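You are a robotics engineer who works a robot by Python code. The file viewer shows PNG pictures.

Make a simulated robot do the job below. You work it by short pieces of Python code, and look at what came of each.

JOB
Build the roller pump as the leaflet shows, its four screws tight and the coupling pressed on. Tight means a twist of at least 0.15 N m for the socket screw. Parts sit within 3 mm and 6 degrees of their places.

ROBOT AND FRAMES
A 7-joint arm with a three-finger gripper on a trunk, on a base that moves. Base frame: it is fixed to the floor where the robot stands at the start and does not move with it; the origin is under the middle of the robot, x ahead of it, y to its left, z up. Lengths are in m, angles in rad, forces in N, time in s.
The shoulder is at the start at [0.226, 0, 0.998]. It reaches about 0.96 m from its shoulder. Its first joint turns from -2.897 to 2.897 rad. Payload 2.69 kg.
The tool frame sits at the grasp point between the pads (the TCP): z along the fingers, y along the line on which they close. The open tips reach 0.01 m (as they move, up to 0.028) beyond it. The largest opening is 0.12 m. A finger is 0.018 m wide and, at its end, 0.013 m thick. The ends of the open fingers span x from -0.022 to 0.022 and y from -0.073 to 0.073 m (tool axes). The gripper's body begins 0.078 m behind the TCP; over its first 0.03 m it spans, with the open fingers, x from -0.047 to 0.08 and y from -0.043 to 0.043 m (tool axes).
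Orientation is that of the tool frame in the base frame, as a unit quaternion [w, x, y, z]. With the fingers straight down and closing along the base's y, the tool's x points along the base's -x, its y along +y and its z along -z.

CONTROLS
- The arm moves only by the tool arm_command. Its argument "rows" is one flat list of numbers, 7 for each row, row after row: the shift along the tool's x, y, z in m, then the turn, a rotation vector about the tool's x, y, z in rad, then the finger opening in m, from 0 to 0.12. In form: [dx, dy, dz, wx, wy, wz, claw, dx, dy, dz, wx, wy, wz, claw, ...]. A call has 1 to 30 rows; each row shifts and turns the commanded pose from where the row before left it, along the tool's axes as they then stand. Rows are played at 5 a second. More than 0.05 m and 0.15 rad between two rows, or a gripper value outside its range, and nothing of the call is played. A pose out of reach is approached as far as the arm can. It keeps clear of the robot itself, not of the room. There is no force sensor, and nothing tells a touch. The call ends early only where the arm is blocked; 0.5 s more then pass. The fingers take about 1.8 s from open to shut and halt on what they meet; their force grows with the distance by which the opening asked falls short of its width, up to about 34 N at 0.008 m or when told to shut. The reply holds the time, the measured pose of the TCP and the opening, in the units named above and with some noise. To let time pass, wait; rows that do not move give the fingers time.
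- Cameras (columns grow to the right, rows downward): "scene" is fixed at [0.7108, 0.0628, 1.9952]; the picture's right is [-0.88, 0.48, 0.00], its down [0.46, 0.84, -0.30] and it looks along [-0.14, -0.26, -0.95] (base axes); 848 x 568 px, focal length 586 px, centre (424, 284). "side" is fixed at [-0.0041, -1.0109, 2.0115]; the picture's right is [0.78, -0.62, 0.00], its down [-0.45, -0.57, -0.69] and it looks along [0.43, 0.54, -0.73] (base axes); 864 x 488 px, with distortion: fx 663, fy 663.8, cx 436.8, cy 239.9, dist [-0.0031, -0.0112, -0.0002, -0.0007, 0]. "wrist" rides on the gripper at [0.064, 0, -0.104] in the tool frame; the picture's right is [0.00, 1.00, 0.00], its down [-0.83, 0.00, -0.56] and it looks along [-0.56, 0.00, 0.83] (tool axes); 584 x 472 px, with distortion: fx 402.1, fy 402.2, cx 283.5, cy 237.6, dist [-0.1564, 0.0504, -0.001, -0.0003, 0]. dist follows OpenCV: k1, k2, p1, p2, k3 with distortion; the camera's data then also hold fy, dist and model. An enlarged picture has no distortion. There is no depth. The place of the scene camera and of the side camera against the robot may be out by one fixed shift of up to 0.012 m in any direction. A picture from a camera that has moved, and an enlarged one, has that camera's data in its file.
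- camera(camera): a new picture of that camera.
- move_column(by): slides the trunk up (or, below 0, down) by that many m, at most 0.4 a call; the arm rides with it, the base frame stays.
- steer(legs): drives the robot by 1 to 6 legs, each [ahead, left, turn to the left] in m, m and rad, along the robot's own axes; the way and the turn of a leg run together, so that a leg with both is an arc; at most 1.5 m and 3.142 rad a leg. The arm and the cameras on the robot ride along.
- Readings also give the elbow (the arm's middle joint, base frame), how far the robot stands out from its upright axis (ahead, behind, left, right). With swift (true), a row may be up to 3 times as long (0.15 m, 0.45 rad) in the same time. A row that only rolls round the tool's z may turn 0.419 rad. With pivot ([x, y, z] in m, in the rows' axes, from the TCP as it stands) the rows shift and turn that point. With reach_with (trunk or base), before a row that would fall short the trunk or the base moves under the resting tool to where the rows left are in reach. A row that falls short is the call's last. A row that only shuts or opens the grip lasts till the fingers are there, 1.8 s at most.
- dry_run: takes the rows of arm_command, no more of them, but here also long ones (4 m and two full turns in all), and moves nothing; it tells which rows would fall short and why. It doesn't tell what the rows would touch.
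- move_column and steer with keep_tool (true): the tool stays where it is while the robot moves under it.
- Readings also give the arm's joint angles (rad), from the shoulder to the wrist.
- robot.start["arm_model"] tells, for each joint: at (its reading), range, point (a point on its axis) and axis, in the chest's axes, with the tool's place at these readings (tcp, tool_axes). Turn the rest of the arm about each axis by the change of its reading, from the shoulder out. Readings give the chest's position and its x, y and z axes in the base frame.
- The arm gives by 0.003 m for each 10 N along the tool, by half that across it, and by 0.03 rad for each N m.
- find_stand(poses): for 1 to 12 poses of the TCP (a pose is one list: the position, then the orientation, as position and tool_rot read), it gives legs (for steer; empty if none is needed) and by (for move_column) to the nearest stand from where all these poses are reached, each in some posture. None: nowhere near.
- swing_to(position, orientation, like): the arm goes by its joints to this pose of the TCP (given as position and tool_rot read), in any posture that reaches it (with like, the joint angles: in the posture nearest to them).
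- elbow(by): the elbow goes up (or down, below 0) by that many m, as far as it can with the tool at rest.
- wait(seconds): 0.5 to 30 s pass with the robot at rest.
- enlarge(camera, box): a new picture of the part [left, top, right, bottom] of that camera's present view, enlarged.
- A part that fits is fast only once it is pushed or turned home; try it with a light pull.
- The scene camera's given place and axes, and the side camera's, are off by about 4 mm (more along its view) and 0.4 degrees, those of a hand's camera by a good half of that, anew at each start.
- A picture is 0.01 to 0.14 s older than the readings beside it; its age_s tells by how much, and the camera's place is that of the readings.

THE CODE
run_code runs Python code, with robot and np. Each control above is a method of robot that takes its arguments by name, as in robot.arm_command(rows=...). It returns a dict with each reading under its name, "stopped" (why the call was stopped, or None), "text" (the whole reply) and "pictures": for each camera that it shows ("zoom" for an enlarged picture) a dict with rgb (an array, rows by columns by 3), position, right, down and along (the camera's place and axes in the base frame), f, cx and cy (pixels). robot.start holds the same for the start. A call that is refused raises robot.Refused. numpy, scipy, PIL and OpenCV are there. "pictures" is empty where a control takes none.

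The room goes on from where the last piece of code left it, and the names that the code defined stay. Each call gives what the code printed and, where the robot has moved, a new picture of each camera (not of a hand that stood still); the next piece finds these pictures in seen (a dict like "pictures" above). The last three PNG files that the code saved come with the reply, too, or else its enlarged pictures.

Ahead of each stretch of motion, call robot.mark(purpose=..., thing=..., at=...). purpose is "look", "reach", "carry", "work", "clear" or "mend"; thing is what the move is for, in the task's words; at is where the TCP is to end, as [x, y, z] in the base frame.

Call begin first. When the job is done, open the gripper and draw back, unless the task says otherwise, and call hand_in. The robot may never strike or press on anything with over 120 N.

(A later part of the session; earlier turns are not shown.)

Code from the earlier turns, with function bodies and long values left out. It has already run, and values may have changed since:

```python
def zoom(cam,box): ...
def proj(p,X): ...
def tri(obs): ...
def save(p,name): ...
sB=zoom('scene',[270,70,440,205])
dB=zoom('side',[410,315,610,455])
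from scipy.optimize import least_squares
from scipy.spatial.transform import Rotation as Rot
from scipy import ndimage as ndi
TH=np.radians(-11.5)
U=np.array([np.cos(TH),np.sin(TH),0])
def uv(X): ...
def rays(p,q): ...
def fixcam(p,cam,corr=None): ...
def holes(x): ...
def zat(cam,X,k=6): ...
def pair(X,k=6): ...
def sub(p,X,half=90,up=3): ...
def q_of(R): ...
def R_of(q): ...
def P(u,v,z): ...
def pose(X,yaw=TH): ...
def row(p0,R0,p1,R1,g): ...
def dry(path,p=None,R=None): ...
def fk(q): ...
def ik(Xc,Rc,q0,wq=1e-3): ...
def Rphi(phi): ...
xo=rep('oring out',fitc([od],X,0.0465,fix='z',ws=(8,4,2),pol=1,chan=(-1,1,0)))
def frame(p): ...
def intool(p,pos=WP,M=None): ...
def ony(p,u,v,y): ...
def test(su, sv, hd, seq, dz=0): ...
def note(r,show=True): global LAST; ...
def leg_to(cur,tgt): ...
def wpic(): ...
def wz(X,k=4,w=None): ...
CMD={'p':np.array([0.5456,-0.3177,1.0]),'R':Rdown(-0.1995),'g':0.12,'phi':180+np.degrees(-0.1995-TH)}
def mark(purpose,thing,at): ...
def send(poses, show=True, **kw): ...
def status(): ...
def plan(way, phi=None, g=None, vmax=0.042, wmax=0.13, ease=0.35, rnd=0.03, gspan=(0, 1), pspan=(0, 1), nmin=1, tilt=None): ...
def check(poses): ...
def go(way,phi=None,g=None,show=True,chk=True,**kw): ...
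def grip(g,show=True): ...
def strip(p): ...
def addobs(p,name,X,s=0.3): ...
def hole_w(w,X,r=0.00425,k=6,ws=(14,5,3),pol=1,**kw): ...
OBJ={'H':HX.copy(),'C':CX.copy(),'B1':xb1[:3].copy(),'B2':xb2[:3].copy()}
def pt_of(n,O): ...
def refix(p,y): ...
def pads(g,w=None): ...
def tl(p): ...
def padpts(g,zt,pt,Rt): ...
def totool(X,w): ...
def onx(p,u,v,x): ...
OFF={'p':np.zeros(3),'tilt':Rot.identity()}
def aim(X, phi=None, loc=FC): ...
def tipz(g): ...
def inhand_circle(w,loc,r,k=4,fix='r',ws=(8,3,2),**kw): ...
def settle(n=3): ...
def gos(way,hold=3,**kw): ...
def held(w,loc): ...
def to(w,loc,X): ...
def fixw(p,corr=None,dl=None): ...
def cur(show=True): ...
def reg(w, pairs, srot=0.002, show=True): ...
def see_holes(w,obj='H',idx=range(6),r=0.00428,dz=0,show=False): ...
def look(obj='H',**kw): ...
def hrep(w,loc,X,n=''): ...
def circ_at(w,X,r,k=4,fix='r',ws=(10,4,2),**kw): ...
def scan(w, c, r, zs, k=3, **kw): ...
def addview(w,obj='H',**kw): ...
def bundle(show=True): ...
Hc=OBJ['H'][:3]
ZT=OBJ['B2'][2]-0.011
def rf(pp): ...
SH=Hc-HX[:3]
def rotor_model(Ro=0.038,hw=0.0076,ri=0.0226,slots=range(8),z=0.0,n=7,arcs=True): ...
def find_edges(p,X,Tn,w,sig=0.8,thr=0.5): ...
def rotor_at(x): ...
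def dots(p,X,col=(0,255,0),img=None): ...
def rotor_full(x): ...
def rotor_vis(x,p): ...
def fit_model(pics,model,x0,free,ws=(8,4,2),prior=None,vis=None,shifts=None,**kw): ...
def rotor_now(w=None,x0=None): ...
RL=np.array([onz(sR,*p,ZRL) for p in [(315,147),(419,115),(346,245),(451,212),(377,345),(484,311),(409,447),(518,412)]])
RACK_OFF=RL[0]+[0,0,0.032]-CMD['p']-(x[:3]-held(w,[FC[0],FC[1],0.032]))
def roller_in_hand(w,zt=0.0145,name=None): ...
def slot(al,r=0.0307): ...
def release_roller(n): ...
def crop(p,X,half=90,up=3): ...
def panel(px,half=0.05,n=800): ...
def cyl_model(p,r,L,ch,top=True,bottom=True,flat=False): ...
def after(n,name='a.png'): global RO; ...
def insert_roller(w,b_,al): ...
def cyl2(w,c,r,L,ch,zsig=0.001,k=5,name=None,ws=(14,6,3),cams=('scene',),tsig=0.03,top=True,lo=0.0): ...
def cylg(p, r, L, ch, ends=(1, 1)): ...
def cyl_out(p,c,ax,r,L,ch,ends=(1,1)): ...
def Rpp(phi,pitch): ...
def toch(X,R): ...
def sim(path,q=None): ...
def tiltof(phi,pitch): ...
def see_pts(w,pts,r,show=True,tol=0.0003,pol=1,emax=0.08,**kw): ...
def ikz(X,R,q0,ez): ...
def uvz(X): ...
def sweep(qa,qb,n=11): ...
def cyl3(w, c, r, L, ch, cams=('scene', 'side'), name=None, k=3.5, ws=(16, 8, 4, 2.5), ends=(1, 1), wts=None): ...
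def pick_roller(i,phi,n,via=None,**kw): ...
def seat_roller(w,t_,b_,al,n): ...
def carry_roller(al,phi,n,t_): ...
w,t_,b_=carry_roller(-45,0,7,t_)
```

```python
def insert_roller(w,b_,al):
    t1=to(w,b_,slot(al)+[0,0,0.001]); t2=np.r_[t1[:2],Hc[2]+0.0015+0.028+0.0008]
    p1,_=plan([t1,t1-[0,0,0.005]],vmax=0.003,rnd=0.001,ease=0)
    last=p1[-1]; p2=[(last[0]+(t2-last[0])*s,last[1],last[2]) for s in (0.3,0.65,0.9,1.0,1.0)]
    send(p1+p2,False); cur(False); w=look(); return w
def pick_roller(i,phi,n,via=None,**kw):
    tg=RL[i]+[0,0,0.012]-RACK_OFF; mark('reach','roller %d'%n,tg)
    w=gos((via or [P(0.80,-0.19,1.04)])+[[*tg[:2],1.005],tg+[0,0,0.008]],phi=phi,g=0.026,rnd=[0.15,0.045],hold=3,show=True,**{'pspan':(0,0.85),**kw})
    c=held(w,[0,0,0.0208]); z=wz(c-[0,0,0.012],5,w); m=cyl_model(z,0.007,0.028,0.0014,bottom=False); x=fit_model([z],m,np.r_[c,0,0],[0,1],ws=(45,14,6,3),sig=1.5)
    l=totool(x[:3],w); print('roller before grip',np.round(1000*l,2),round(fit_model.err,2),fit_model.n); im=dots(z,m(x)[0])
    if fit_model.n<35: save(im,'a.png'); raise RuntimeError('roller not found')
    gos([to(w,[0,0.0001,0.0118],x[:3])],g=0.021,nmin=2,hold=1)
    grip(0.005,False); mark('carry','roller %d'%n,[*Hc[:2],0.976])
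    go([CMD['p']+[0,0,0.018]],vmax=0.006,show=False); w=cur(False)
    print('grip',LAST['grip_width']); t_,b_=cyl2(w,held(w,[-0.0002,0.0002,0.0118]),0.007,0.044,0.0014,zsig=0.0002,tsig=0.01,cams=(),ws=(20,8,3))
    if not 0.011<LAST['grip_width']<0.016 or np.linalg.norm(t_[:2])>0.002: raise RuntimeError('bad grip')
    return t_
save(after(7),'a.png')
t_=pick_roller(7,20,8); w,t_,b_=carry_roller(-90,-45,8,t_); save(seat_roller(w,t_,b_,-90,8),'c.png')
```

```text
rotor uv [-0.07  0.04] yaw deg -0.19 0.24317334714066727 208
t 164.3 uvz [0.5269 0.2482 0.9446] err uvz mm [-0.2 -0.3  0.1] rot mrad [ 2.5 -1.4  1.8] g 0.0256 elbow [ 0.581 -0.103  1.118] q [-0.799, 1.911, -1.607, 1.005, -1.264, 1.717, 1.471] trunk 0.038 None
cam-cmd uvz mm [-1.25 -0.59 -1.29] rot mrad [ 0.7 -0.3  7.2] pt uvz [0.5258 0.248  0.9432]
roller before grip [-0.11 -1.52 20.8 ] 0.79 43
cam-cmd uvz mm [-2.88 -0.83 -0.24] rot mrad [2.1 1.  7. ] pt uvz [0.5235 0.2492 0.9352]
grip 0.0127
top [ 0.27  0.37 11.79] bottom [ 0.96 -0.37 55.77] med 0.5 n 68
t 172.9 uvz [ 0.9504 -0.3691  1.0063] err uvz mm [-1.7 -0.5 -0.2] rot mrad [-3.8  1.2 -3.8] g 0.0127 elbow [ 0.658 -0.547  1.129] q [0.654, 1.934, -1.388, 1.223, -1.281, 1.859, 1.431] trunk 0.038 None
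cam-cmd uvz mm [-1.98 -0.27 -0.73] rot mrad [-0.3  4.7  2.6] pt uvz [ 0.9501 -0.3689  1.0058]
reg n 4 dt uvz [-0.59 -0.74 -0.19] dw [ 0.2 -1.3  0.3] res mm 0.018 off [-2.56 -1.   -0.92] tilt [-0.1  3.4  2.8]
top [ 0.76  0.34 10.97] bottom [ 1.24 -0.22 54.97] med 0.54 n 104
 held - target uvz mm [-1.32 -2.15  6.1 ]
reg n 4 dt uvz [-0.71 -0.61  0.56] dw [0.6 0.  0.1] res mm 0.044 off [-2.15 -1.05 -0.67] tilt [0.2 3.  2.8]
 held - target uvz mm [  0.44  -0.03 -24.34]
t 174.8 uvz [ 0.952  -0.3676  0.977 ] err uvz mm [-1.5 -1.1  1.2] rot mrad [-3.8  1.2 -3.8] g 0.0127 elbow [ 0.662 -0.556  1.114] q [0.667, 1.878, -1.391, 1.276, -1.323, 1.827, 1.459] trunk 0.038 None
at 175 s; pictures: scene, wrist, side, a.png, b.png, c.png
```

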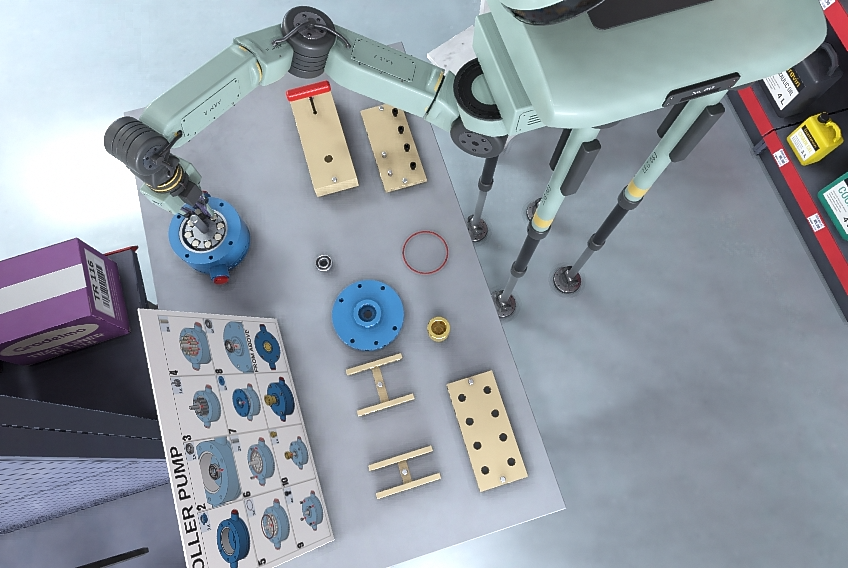

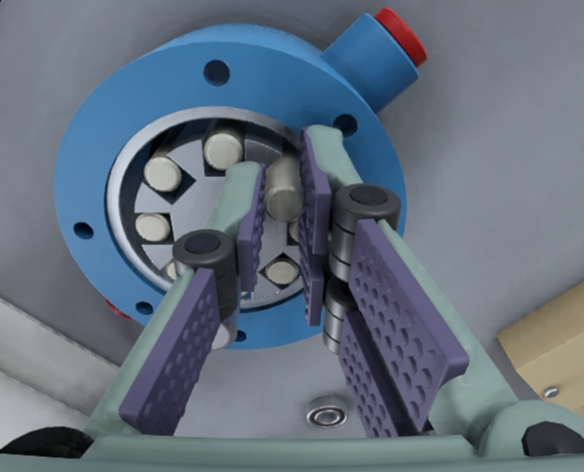

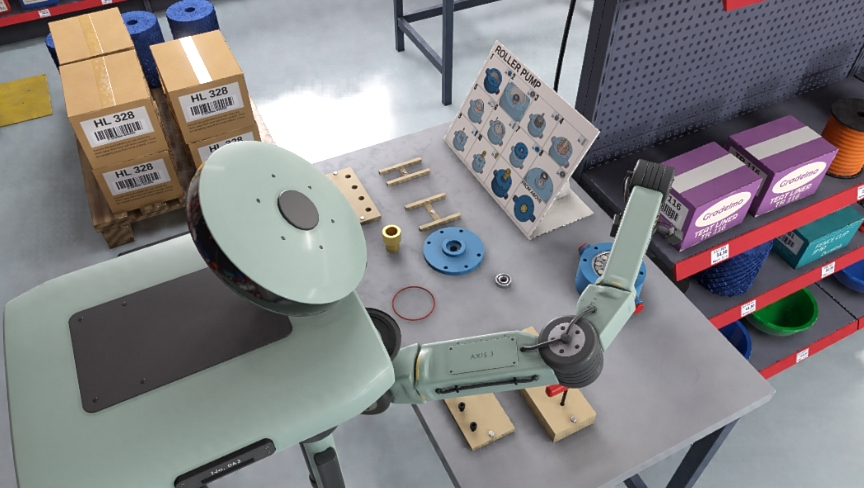

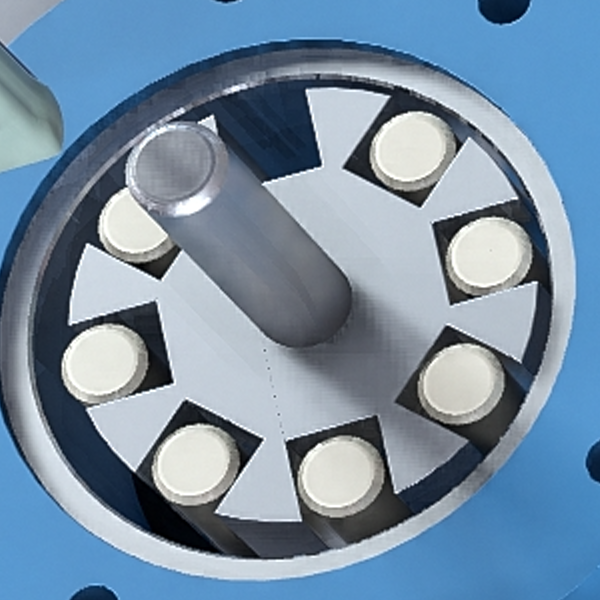

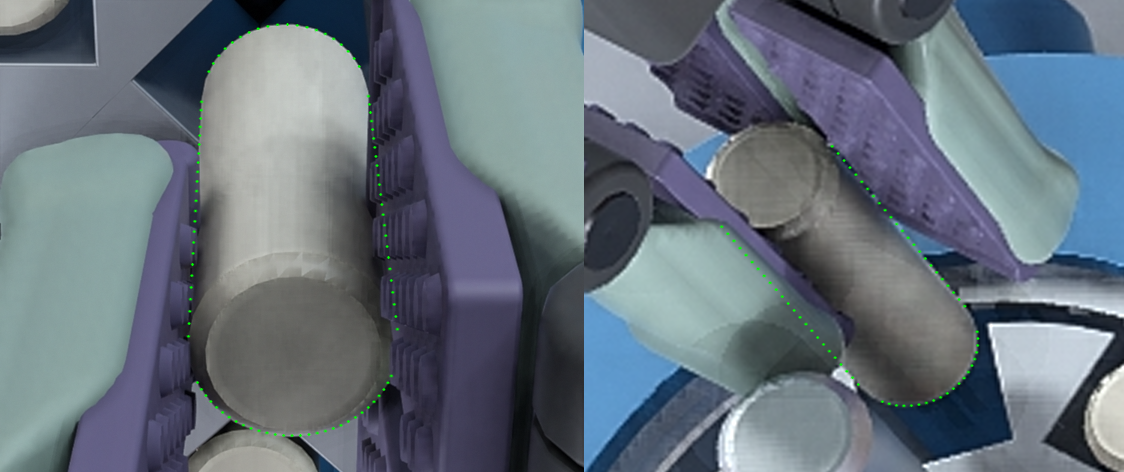

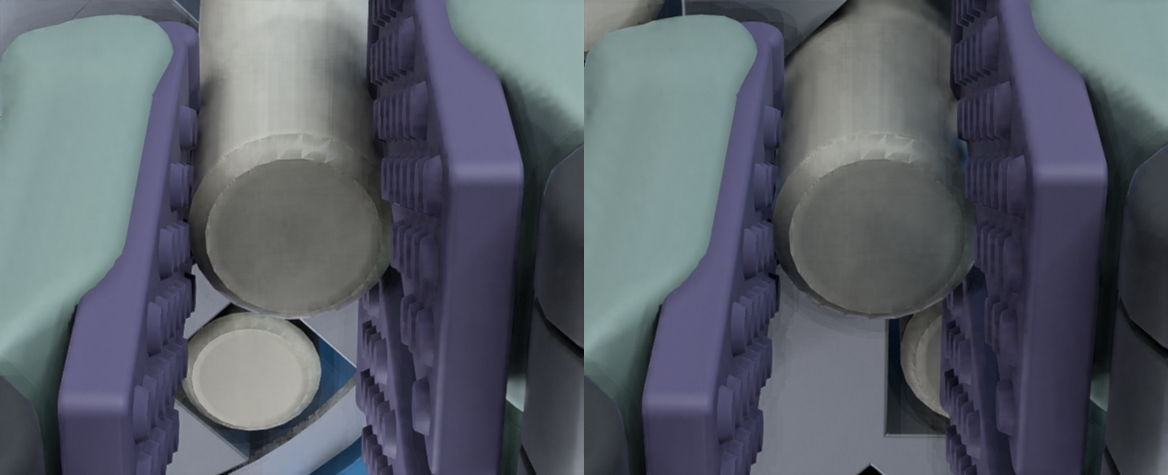

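```python
save(after(8),'a.png')
def ring_fit(ps,c,fix='z',R=0.045,rc=0.0017,ws=(10,4,2)):
    # torus lying level: outlines of its cord
    def mod(p,x):
        an=np.linspace(0,2*np.pi,90,endpoint=False); er=np.stack([np.cos(an),np.sin(an),0*an],1); tn=np.stack([-np.sin(an),np.cos(an),0*an],1)
        M=Rot.from_rotvec([x[5],x[6],0]).as_matrix(); er=er@M.T; tn=tn@M.T
        C=x[:3]+x[3]*er; n=np.cross(tn,p['position']-C); n/=np.linalg.norm(n,axis=1)[:,None]
        return np.vstack([C+x[4]*n,C-x[4]*n]),np.vstack([tn,tn]),C
    x=np.r_[c,R,rc,0,0]; free=[i for i,k in enumerate('xyzRrab') if k not in fix]; obs=[]
    for p in ps:
        im=p['rgb'].astype(np.float32); red=(im[...,0]-im[...,1:].mean(2))/(im.sum(2)+30)
        msk=ndi.binary_opening(red>0.13,iterations=1); cont=np.argwhere(msk&~ndi.binary_erosion(msk))[:,::-1].astype(float)
        obs.append(np.argwhere(msk)[:,::-1].astype(float)[::max(1,msk.sum()//1500)])
    def res(y):
        xx=x.copy(); xx[free]=y; r=[]; M=Rot.from_rotvec([xx[5],xx[6],0]).as_matrix()
        for p,q in zip(ps,obs):
            d=rays(p,q); o=p['position']; t=((xx[:3]-o)@M[:,2])/(d@M[:,2]); r.append((np.linalg.norm(o+d*t[:,None]-xx[:3],axis=1)-xx[3])*1000)
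        return np.concatenate(r)
    s=least_squares(res,x[free],loss='cauchy',f_scale=2.5,x_scale=1e-3); x[free]=s.x
    for w_ in (4,2.5):
        E=[]
        for p in ps:
            X,Tn,_=mod(p,x); e,n,ok=find_edges(p,X,Tn,w_); im=p['rgb'].astype(np.float32); qc=np.clip(np.round(proj(p,mod(p,x)[2])).astype(int),0,[im.shape[1]-1,im.shape[0]-1]); v=im[qc[:,1],qc[:,0]]
            isred=(v[:,0]-v[:,1:].mean(1))/(v.sum(1)+30)>0.1; ok=ok&np.r_[isred,isred]; E.append((e,n,ok))
        fr=sorted(set(free)|{4})
        def res2(y):
            xx=x.copy(); xx[fr]=y; return np.concatenate([np.sum((proj(p,mod(p,xx)[0])-e)*n,1)[ok] for p,(e,n,ok) in zip(ps,E)])
        s=least_squares(res2,x[fr],loss='cauchy',f_scale=0.6,x_scale=1e-3); x[fr]=s.x
    print('ring',np.round(x*1000,2),'uv',np.round(uv(x[:3]),4),'med',round(float(np.median(np.abs(s.fun))),2),len(s.fun)); ring_fit.mod=mod
    return x
c=xo[:3]+SH; op=pair(c); XO=ring_fit(op,c,fix='rab'); print(ZT)
def tipz(g): return 0.028-(0.06-np.sqrt(0.06**2-(g/2-0.014)**2))
OFF['p']=np.array([-0.0005,0,-0.0005]); FC=np.array([-0.0001,-0.0004,0])
tg=aim([*XO[:2],ZT+tipz(0.0933)+0.012],0); mark('reach','O-ring',tg-[0,0,0.012])
w=gos([P(0.85,-0.37,1.045),[*tg[:2],1.0],tg],phi=0,g=0.099,rnd=[0.08,0.07],hold=3,show=True,gspan=(0.2,0.8))
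z=wz(XO[:3],1.6,w); xw=ring_fit([z],XO[:3],fix='Rrab',R=XO[3]); print(1000*(xw[:3]-XO[:3]),1000*totool(xw[:3],w)); save(dots(z,ring_fit.mod(z,xw)[0]),'b.png')
```

```text
rotor uv [-0.08  0.05] yaw deg -0.21 0.2479626652441835 205
ring [ 502.23 -291.97  881.05   44.96    1.55    0.      0.  ] uv [ 0.5504 -0.186 ] med 0.25 360
0.8790427761249585
t 180.8 uvz [ 0.5482 -0.1869  0.9104] err uvz mm [-2.1 -0.6  0.5] rot mrad [-3.6 -4.4 -5.6] g 0.0992 elbow [ 0.674 -0.529  1.121] q [0.559, 1.878, -1.105, 2.489, -1.021, 1.592, 2.016] trunk 0.038 None
cam-cmd uvz mm [-2.62  0.08 -0.55] rot mrad [-2.1  0.6 -1.6] pt uvz [ 0.5476 -0.1862  0.9093]
ring [ 502.52 -291.22  881.17   44.96    1.57    0.      0.  ] uv [ 0.5505 -0.1852] med 0.02 180
[0.2895 0.7501 0.1148] [ 2.8821 -1.0752 28.1642]
at 181 s; pictures: scene, wrist, side, a.png, b.png
```

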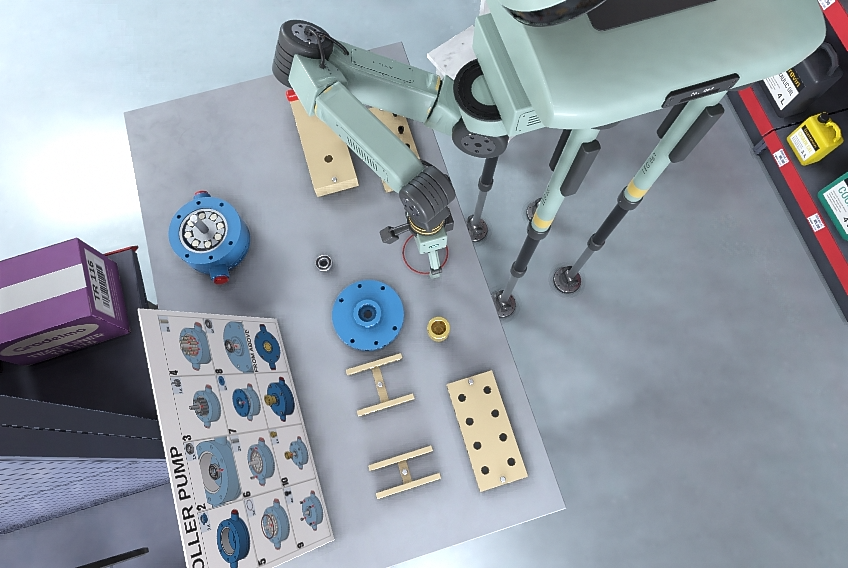

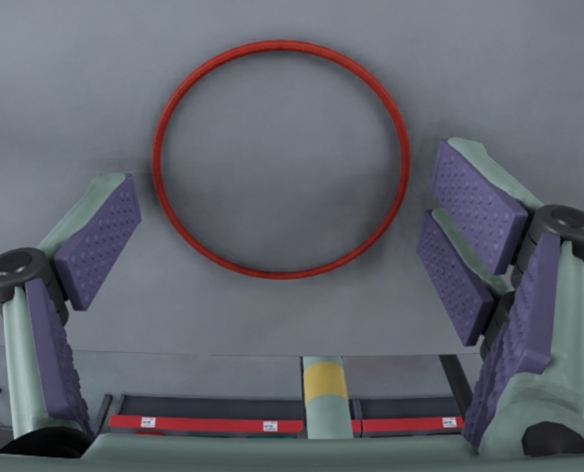

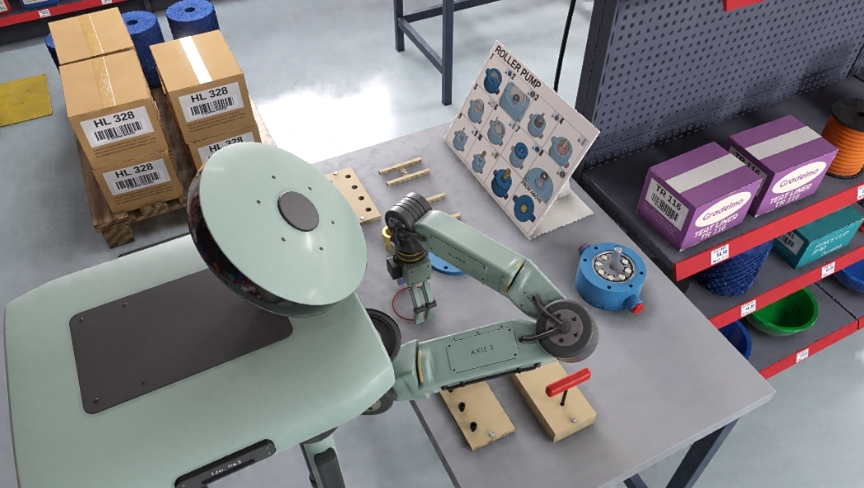

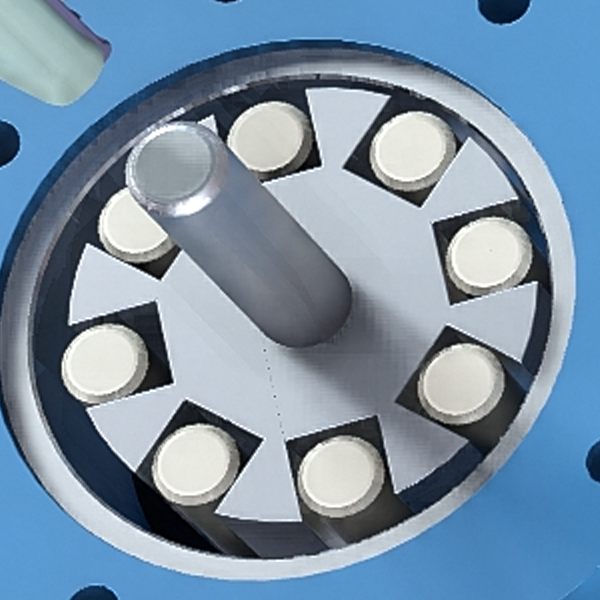

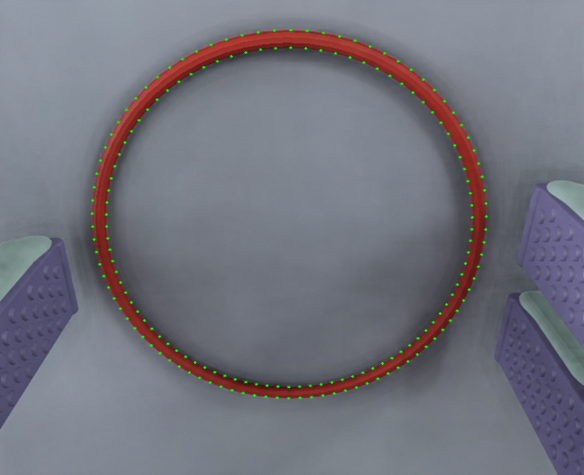

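```python
za=fixw(zoom('wrist',[400,120,546,238])); zb=fixw(zoom('wrist',[50,150,196,268]))
def padlines(p,g,zt,yo=-0.0004,xo=0):
    pts=[]
    for (x0,x1,y) in [(4,22,g/2),(-22,-4,g/2),(-9,9,-g/2)]:
        for s in np.linspace(0,1,7): pts.append([(x0+s*(x1-x0))/1000+xo,y+yo,zt])
        for s in np.linspace(0,0.05,11): pts+= [[x0/1000+xo,y+yo,zt-s],[x1/1000+xo,y+yo,zt-s]]
    return np.array(pts)
pp_=np.array([held(w,l) for l in padlines(None,0.0992,tipz(0.0992))]); print(tipz(0.0992))
save(np.hstack([dots(zb,pp_),dots(za,pp_)]),'a.png')
zs=sub(zat('side',held(w,[0,0.05,0.016])),held(w,[0,0.05,0.01]),70,4); z2=sub(zat('scene',held(w,[0,-0.05,0.016])),held(w,[0,-0.05,0.01]),70,4)
save(np.hstack([dots(zs,pp_),dots(z2,pp_)]),'b.png')
```

```text
0.01629741193894348
at 181 s; pictures: a.png, b.png
```

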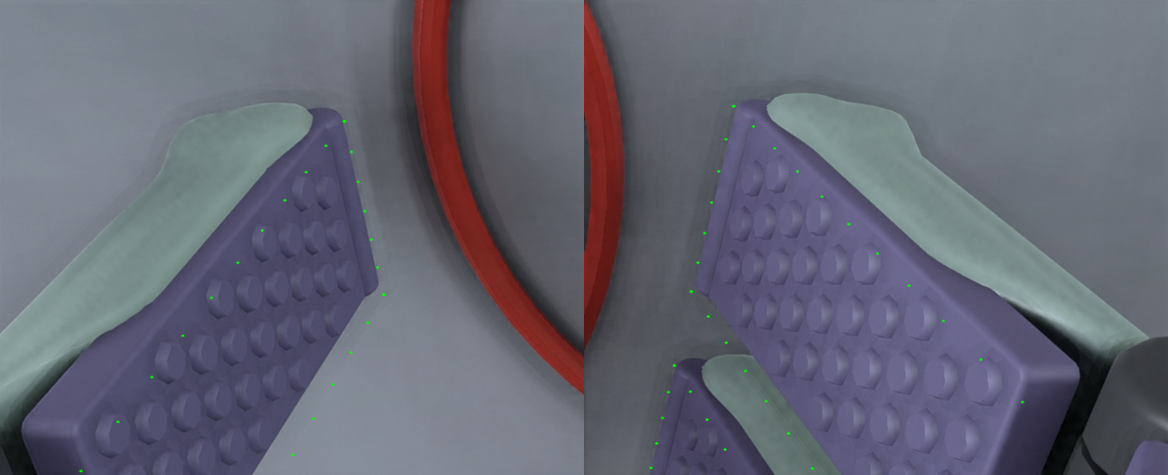

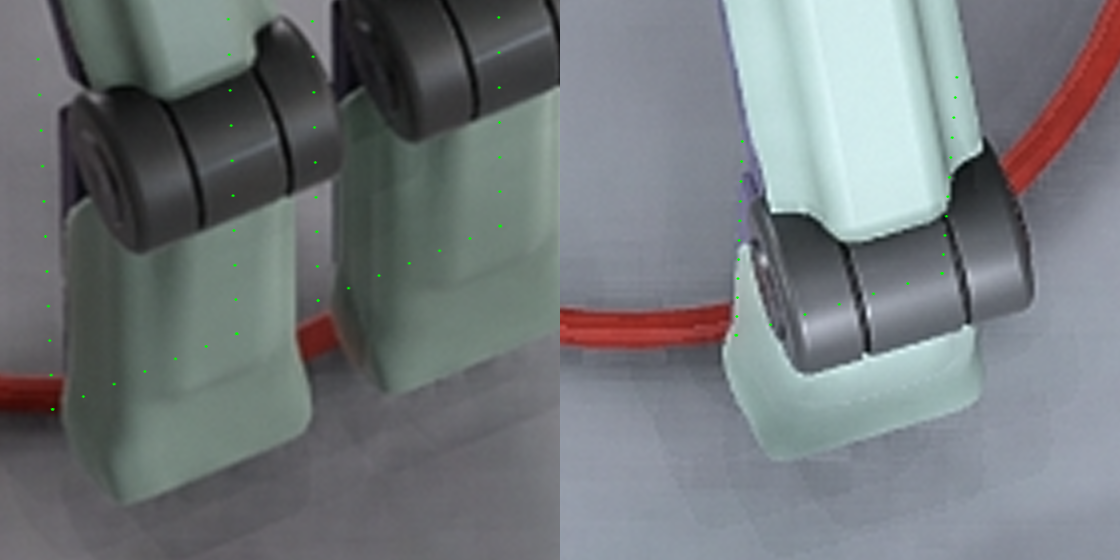

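```python
w=gos([to(w,[0,-0.0004,0.0163],xw[:3])],vmax=0.005,hold=3,show=True)
z=wz(XO[:3],1.5,w); xw=ring_fit([z],xw[:3],fix='Rrab',R=XO[3]); print(1000*totool(xw[:3],w))
```

```text
t 182.3 uvz [ 0.5523 -0.1867  0.8993] err uvz mm [-0.8 -1.1  1.3] rot mrad [-1.8 -2.2 -5.6] g 0.0992 elbow [ 0.673 -0.527  1.119] q [0.562, 1.868, -1.143, 2.501, -1.058, 1.574, 2.011] trunk 0.038 None
cam-cmd uvz mm [-2.29 -1.27  0.15] rot mrad [ 1.   1.1 -0.8] pt uvz [ 0.5508 -0.1869  0.8982]
ring [ 502.03 -291.79  881.9    44.96    1.57    0.      0.  ] uv [ 0.5501 -0.1858] med 0.02 180
[-0.6879 -1.0435 16.2723]
at 182 s; pictures: scene, wrist, side, 704_zoom.png
```

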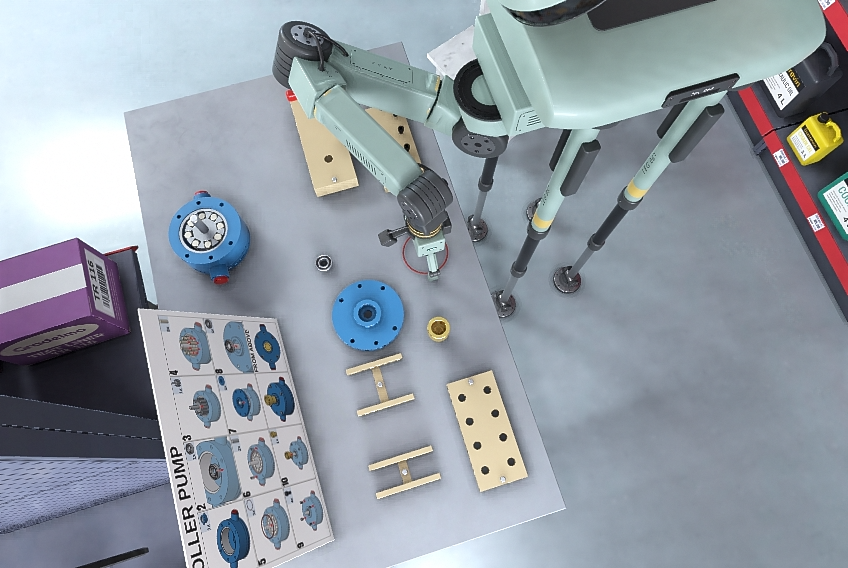

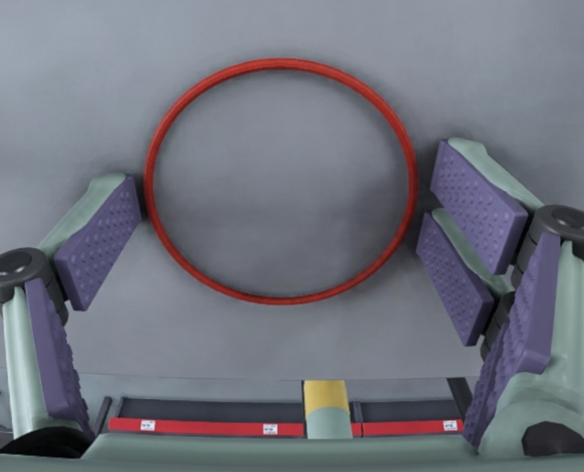

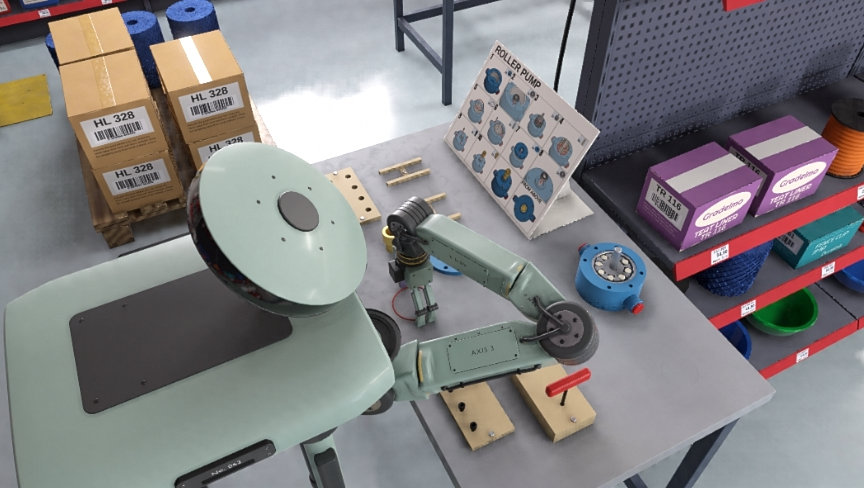

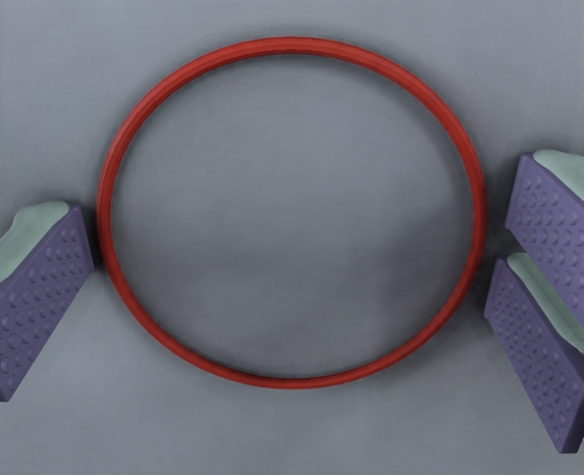

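```python
grip(0.088); w=cur()
z=wz(XO[:3],1.5,w); xw=ring_fit([z],xw[:3],fix='Rr',R=XO[3]); print(1000*totool(xw[:3],w)); save(dots(z,ring_fit.mod(z,xw)[0]),'a.png')
RLOC=totool(xw[:3],w); GC=Hc+0.00295*U
mark('carry','O-ring',[*GC[:2],Hc[2]+0.019])
w=gos([CMD['p']+[0,0,0.015]],vmax=0.006,hold=1,show=True)
z=wz(held(w,RLOC),1.5,w); xw=ring_fit([z],held(w,RLOC),fix='Rr',R=XO[3]); print(1000*totool(xw[:3],w)); save(dots(z,ring_fit.mod(z,xw)[0]),'b.png')
```

```text
t 183.2 uvz [ 0.5517 -0.1854  0.9009] err uvz mm [-1.4  0.2  2.9] rot mrad [ 0.2 -2.  -3.6] g 0.093 elbow [ 0.673 -0.527  1.119] q [0.562, 1.868, -1.138, 2.498, -1.052, 1.578, 2.007] trunk 0.038 None
cam-cmd uvz mm [-1.13 -0.77  1.66] rot mrad [-0.   1.2  1.5] pt uvz [ 0.552  -0.1864  0.8997]
ring [ 503.27 -292.08  881.49   44.96    1.57   -4.19   -0.89] uv [ 0.5514 -0.1859] med 0.03 180
[-0.5745 -0.53   18.1844]
t 184.3 uvz [ 0.5523 -0.1868  0.9133] err uvz mm [-0.8 -1.2  0.3] rot mrad [ 0.2 -2.  -3.6] g 0.093 elbow [ 0.672 -0.525  1.121] q [0.565, 1.881, -1.103, 2.478, -1.018, 1.595, 2.0] trunk 0.038 None
cam-cmd uvz mm [-1.53 -0.77 -0.99] rot mrad [1.  0.3 1.6] pt uvz [ 0.5516 -0.1864  0.912 ]
ring [ 502.9  -291.97  893.8    44.96    1.53   -2.66   -1.12] uv [ 0.551  -0.1858] med 0.01 180
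[-0.5671 -0.5366 18.2165]
at 184 s; pictures: scene, wrist, side, a.png, b.png
```

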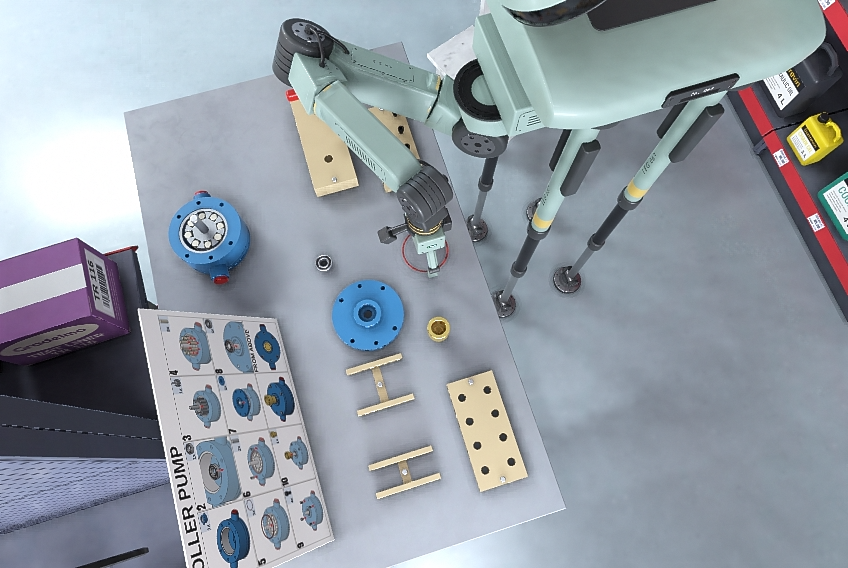

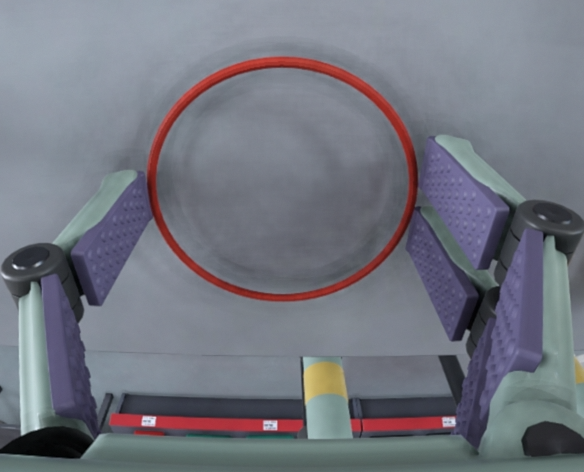

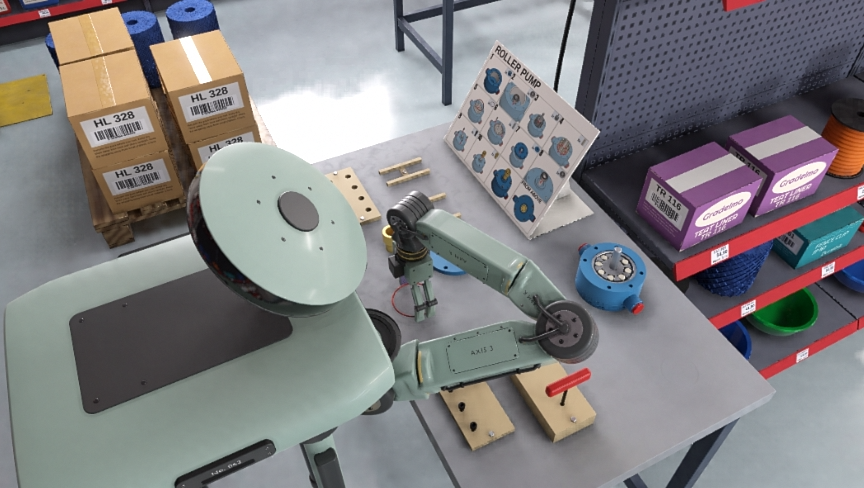

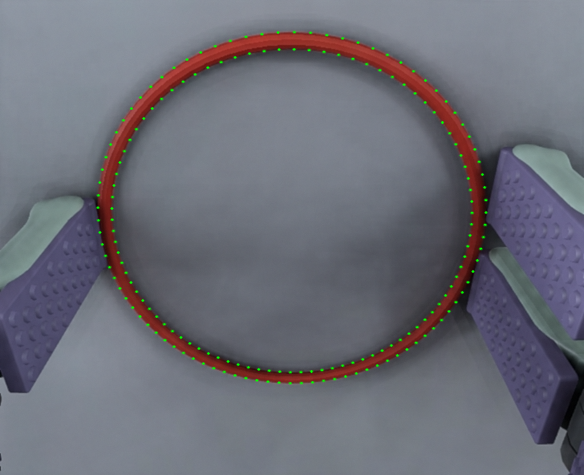

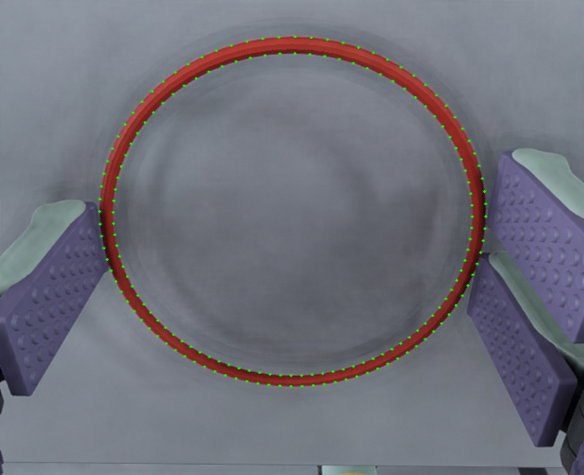

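```python
RLOC=totool(xw[:3],w); OFF['p']=np.array([-0.0018,-0.0008,-0.0007])
tg=aim([*GC[:2],Hc[2]+0.00155+0.004],0,RLOC)
w=gos([P(0.57,-0.19,0.99),P(0.80,-0.28,1.04),[*tg[:2],1.04],tg],rnd=[0.06,0.1,0.018],vmax=0.035,hold=4,show=True); w=look()
z=wz(held(w,RLOC),1.5,w); xw=ring_fit([z],held(w,RLOC),fix='Rr',R=XO[3]); RLOC=totool(xw[:3],w); print(1000*RLOC); hrep(w,RLOC,GC); save(dots(z,ring_fit.mod(z,xw)[0]),'b.png')
```

```text
t 189.0 uvz [ 0.9573 -0.3383  0.9686] err uvz mm [ 0.3 -1.4 -1.4] rot mrad [ 0.   0.  -3.6] g 0.093 elbow [ 0.673 -0.536  1.104] q [0.606, 1.85, -1.379, 1.267, -1.354, 1.831, 0.721] trunk 0.038 None
cam-cmd uvz mm [-0.95  0.65 -1.76] rot mrad [0.9 2.4 1.4] pt uvz [ 0.956  -0.3363  0.9683]
reg n 4 dt uvz [-0.25 -2.15 -0.18] dw [-0.  -0.2 -0.2] res mm 0.018 off [-1.2  -1.5  -1.94] tilt [0.9 2.1 1.2]
ring [ 868.64 -521.58  949.88   44.96    1.57   -2.      1.99] uv [ 0.9552 -0.3379] med 0.23 162
[-0.5141 -0.5385 18.1915]
 held - target uvz mm [ 0.41 -0.34  4.34]
at 189 s; pictures: scene, wrist, side, b.png
```

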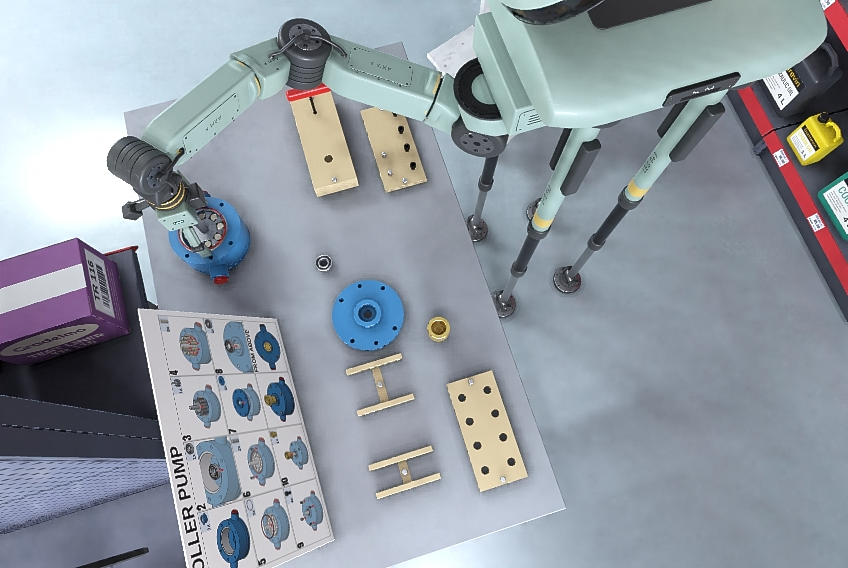

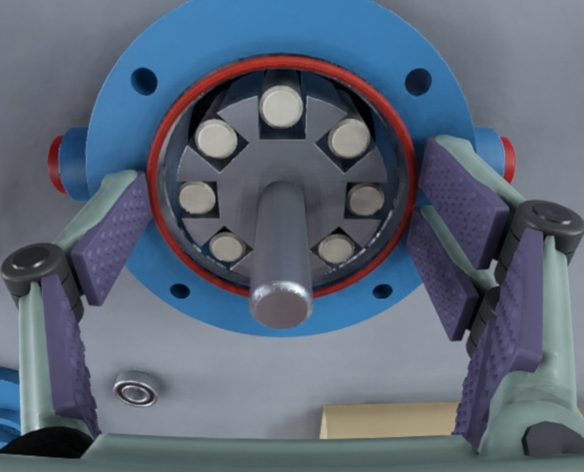

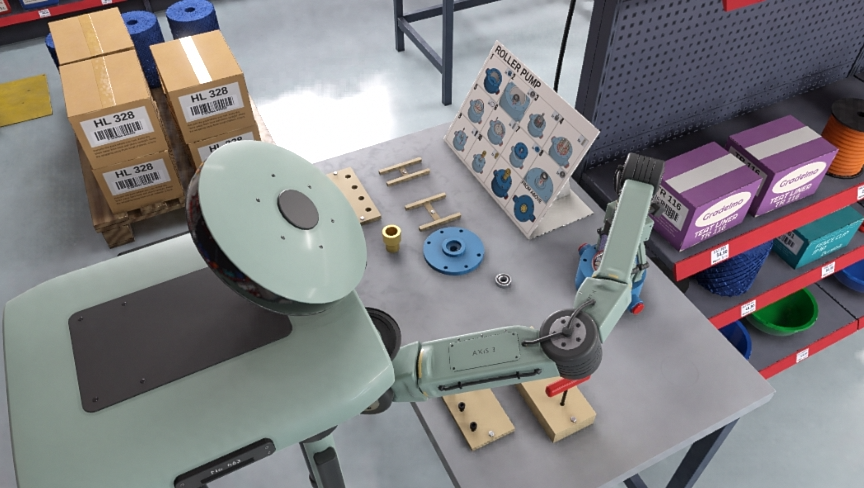

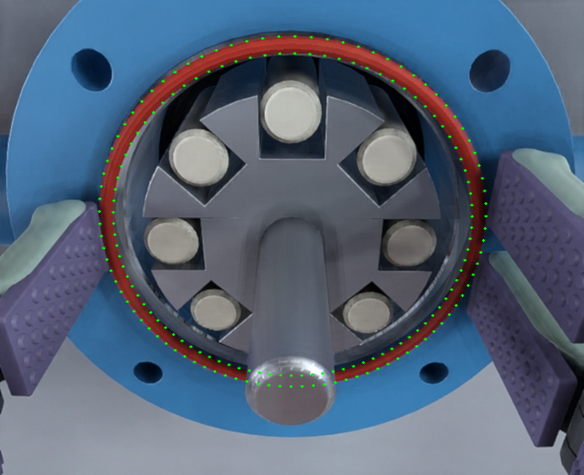

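```python
gos([to(w,RLOC,[*GC[:2],Hc[2]+0.00155+0.0001])+0.0001*U],nmin=2,hold=3); w=look(); hrep(w,RLOC,GC)
d=held(w,RLOC)-GC
if np.linalg.norm(d[:2])<0.0007:
    mark('clear','O-ring',CMD['p']+[0,0,0.08]); grip(0.099,False); settle(1); w=look()
    z=wz(GC,1.5,w); xw=ring_fit([z],GC-[0,0,0.0015],fix='Rr',R=XO[3]); print(1000*uv(xw[:3]-GC),1000*(xw[2]-GC[2])); save(dots(z,ring_fit.mod(z,xw)[0]),'b.png')
```

```text
cam-cmd uvz mm [-2.4  -1.21 -2.5 ] rot mrad [-1.2  3.5 -1. ] pt uvz [ 0.9542 -0.3379  0.9648]
reg n 4 dt uvz [ 1.08 -0.35  0.82] dw [ 1.8 -1.2  2.2] res mm 0.019 off [-1.31 -1.56 -1.68] tilt [0.7 2.3 1.2]
 held - target uvz mm [-0.01 -0.07  1.91]
reg n 4 dt uvz [ 1.07 -0.36  0.76] dw [ 1.8 -1.3  2.1] res mm 0.018 off [-1.33 -1.58 -1.63] tilt [0.6 2.1 1.1]
ring [ 868.61 -521.36  944.3    44.96    1.89  -22.      5.3 ] uv [ 0.9551 -0.3377] med 0.46 162
[ 0.3373 -0.1225] -1.2427726050624477
at 191 s; pictures: scene, wrist, side, b.png
```

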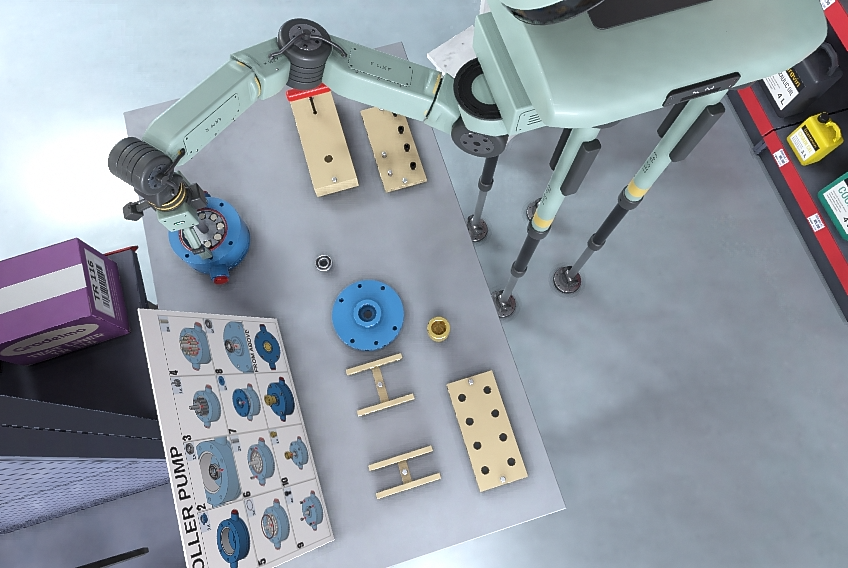

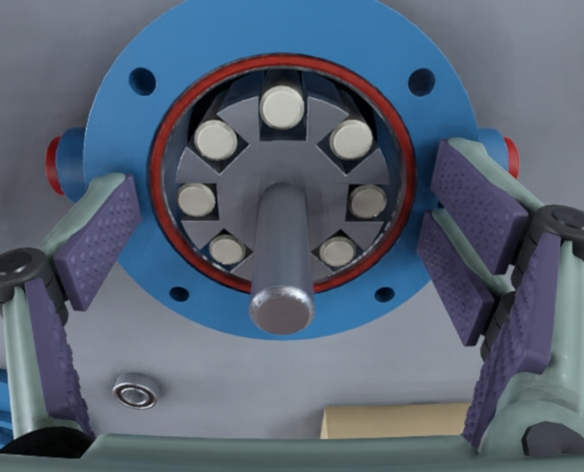

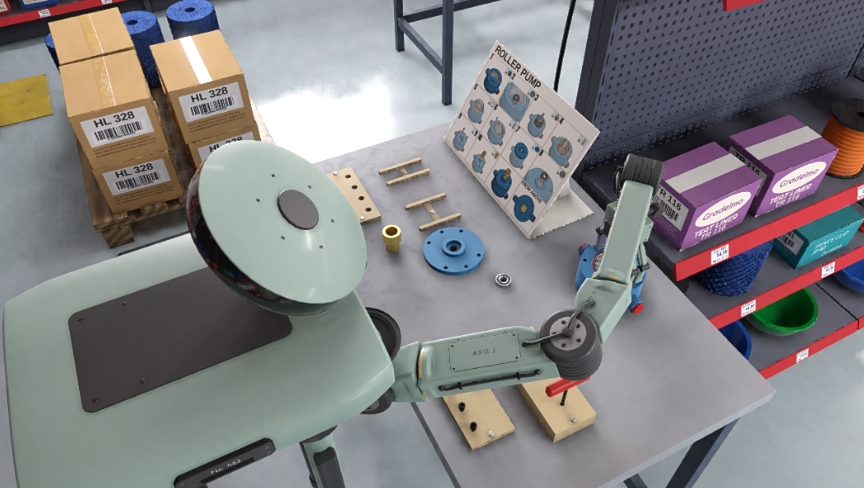

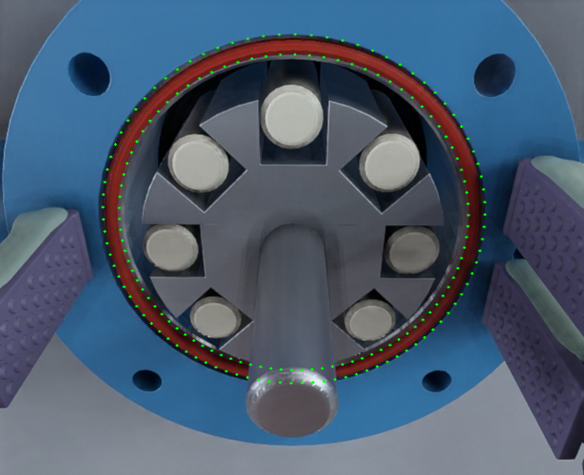

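```python
go([[*CMD['p'][:2],1.05]],vmax=0.035,g=0.085,gspan=(0.4,1))
hp=pair(Hc); save(np.hstack([sub(p,GC,160,2)['rgb'] for p in hp]),'a.png')
s_=pair(P(0.545,-0.44,0.9)); 
SC=[];DW=[]
for a,b in [((592,172),(305,379)),((617,245),(264,311)),((642,320),(225,245)),((668,397),(188,182))]:
    X,_=tri([(fixcam(sB,'scene'),*a),(fixcam(dB,'side'),*b)]); SC.append(X); print('screw',X,uv(X))
for a,b in [((547,351),(305,214)),((572,428),(266,152))]:
    X,_=tri([(fixcam(sB,'scene'),*a),(fixcam(dB,'side'),*b)]); DW.append(X); print('dowel',X,uv(X))
def test(su,sv,hd,seq,dz=0):
    bx=np.array(LAST['chest position']); Rn=Rot.from_matrix(np.array(LAST['chest axes']).T); Rb=Rot.from_euler('z',TH+np.radians(hd)); b=P(su,sv,bx[2]+dz)-Rb.apply([0.1,0,0])
    T=lambda X,phi:(bx+Rn.apply(Rb.inv().apply(X-b)),Rn*Rb.inv()*Rphi(phi)); out=[]
    for n,X,phi in seq:
        t=dry([T(P(0.85,-0.3,1.04),phi),T(np.r_[X[:2],max(X[2],0.99)],phi),T(X,phi)],CMD['p'],CMD['R'])
        if 'every' not in t: out.append(n+': '+t[18:120])
    return uv(b-Rb.apply([0.126,0,0])),out
hh=holes(OBJ['H'])
for phi in (-45,0,90):
  seq=[('d%d'%i,X+[0,0,0.012],phi) for i,X in enumerate(DW)]+[('s%d'%i,X+[0,0,0.015],phi) for i,X in enumerate(SC)]+[('h%d'%i,hh[i]+[0,0,0.085],phi) for i in (0,5)]+[('cov',Hc+[0,0,0.11],phi)]
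  for st in [(0.39,-0.17,0),(0.40,-0.165,-25),(0.42,-0.15,-30)]: print(phi,st,*test(*st,seq))
```

```text
t 192.2 uvz [ 0.9557 -0.337   1.0497] err uvz mm [-1.  -0.4 -0.3] rot mrad [ 2.   0.2 -1.6] g 0.0848 elbow [ 0.672 -0.511  1.145] q [0.539, 1.965, -1.339, 1.089, -1.306, 1.943, 0.653] trunk 0.038 None
screw [ 0.4067 -0.5977  0.9075] [ 0.5177 -0.5046]
screw [ 0.4157 -0.5541  0.9075] [ 0.5178 -0.4601]
screw [ 0.425  -0.5102  0.9077] [ 0.5182 -0.4152]
screw [ 0.4344 -0.4663  0.9075] [ 0.5186 -0.3703]
dowel [ 0.4739 -0.5206  0.9029] [ 0.5682 -0.4157]
dowel [ 0.4831 -0.4764  0.9033] [ 0.5684 -0.3706]
-45 (0.39, -0.17, 0) [ 0.164 -0.17 ] ["s0: row 2, 3 (row 2: the arm would meet the robot's body; short by 0.061 m and 0.0 rad; another posture of", "s1: row 2, 3 (row 2: the arm would meet the robot's body; short by 0.046 m and 0.0 rad; another posture of", "s2: row 2, 3 (row 2: the arm would meet the robot's body; short by 0.033 m and 0.0 rad; another posture of", "s3: row 2, 3 (row 2: the arm would meet the robot's body; short by 0.021 m and 0.0 rad; another posture of"]
-45 (0.4, -0.165, -25) [ 0.1952 -0.0695] []
-45 (0.42, -0.15, -30) [ 0.2243 -0.037 ] []
0 (0.39, -0.17, 0) [ 0.164 -0.17 ] ["s0: row 2, 3 (row 2: the arm would meet the robot's body; short by 0.055 m and 0.0 rad; another posture of", "s1: row 2, 3 (row 2: the arm would meet the robot's body; short by 0.047 m and 0.0 rad; another posture of", "s2: row 2, 3 (row 2: the arm would meet the robot's body; short by 0.033 m and 0.0 rad; another posture of", "s3: row 2, 3 (row 2: the arm would meet the robot's body; short by 0.023 m and 0.0 rad; another posture of"]
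0 (0.4, -0.165, -25) [ 0.1952 -0.0695] []
0 (0.42, -0.15, -30) [ 0.2243 -0.037 ] []
90 (0.39, -0.17, 0) [ 0.164 -0.17 ] ["s0: row 2, 3 (row 2: the arm would meet the robot's body; short by 0.062 m and 0.0 rad; another posture of", "s1: row 2, 3 (row 2: the arm would meet the robot's body; short by 0.047 m and 0.0 rad; another posture of", "s2: row 2, 3 (row 2: the arm would meet the robot's body; short by 0.033 m and 0.0 rad; another posture of", "s3: row 2, 3 (row 2: the arm would meet the robot's body; short by 0.02 m and 0.0 rad; another posture of "]
90 (0.4, -0.165, -25) [ 0.1952 -0.0695] []
90 (0.42, -0.15, -30) [ 0.2243 -0.037 ] []
at 192 s; pictures: scene, wrist, side, a.png
```

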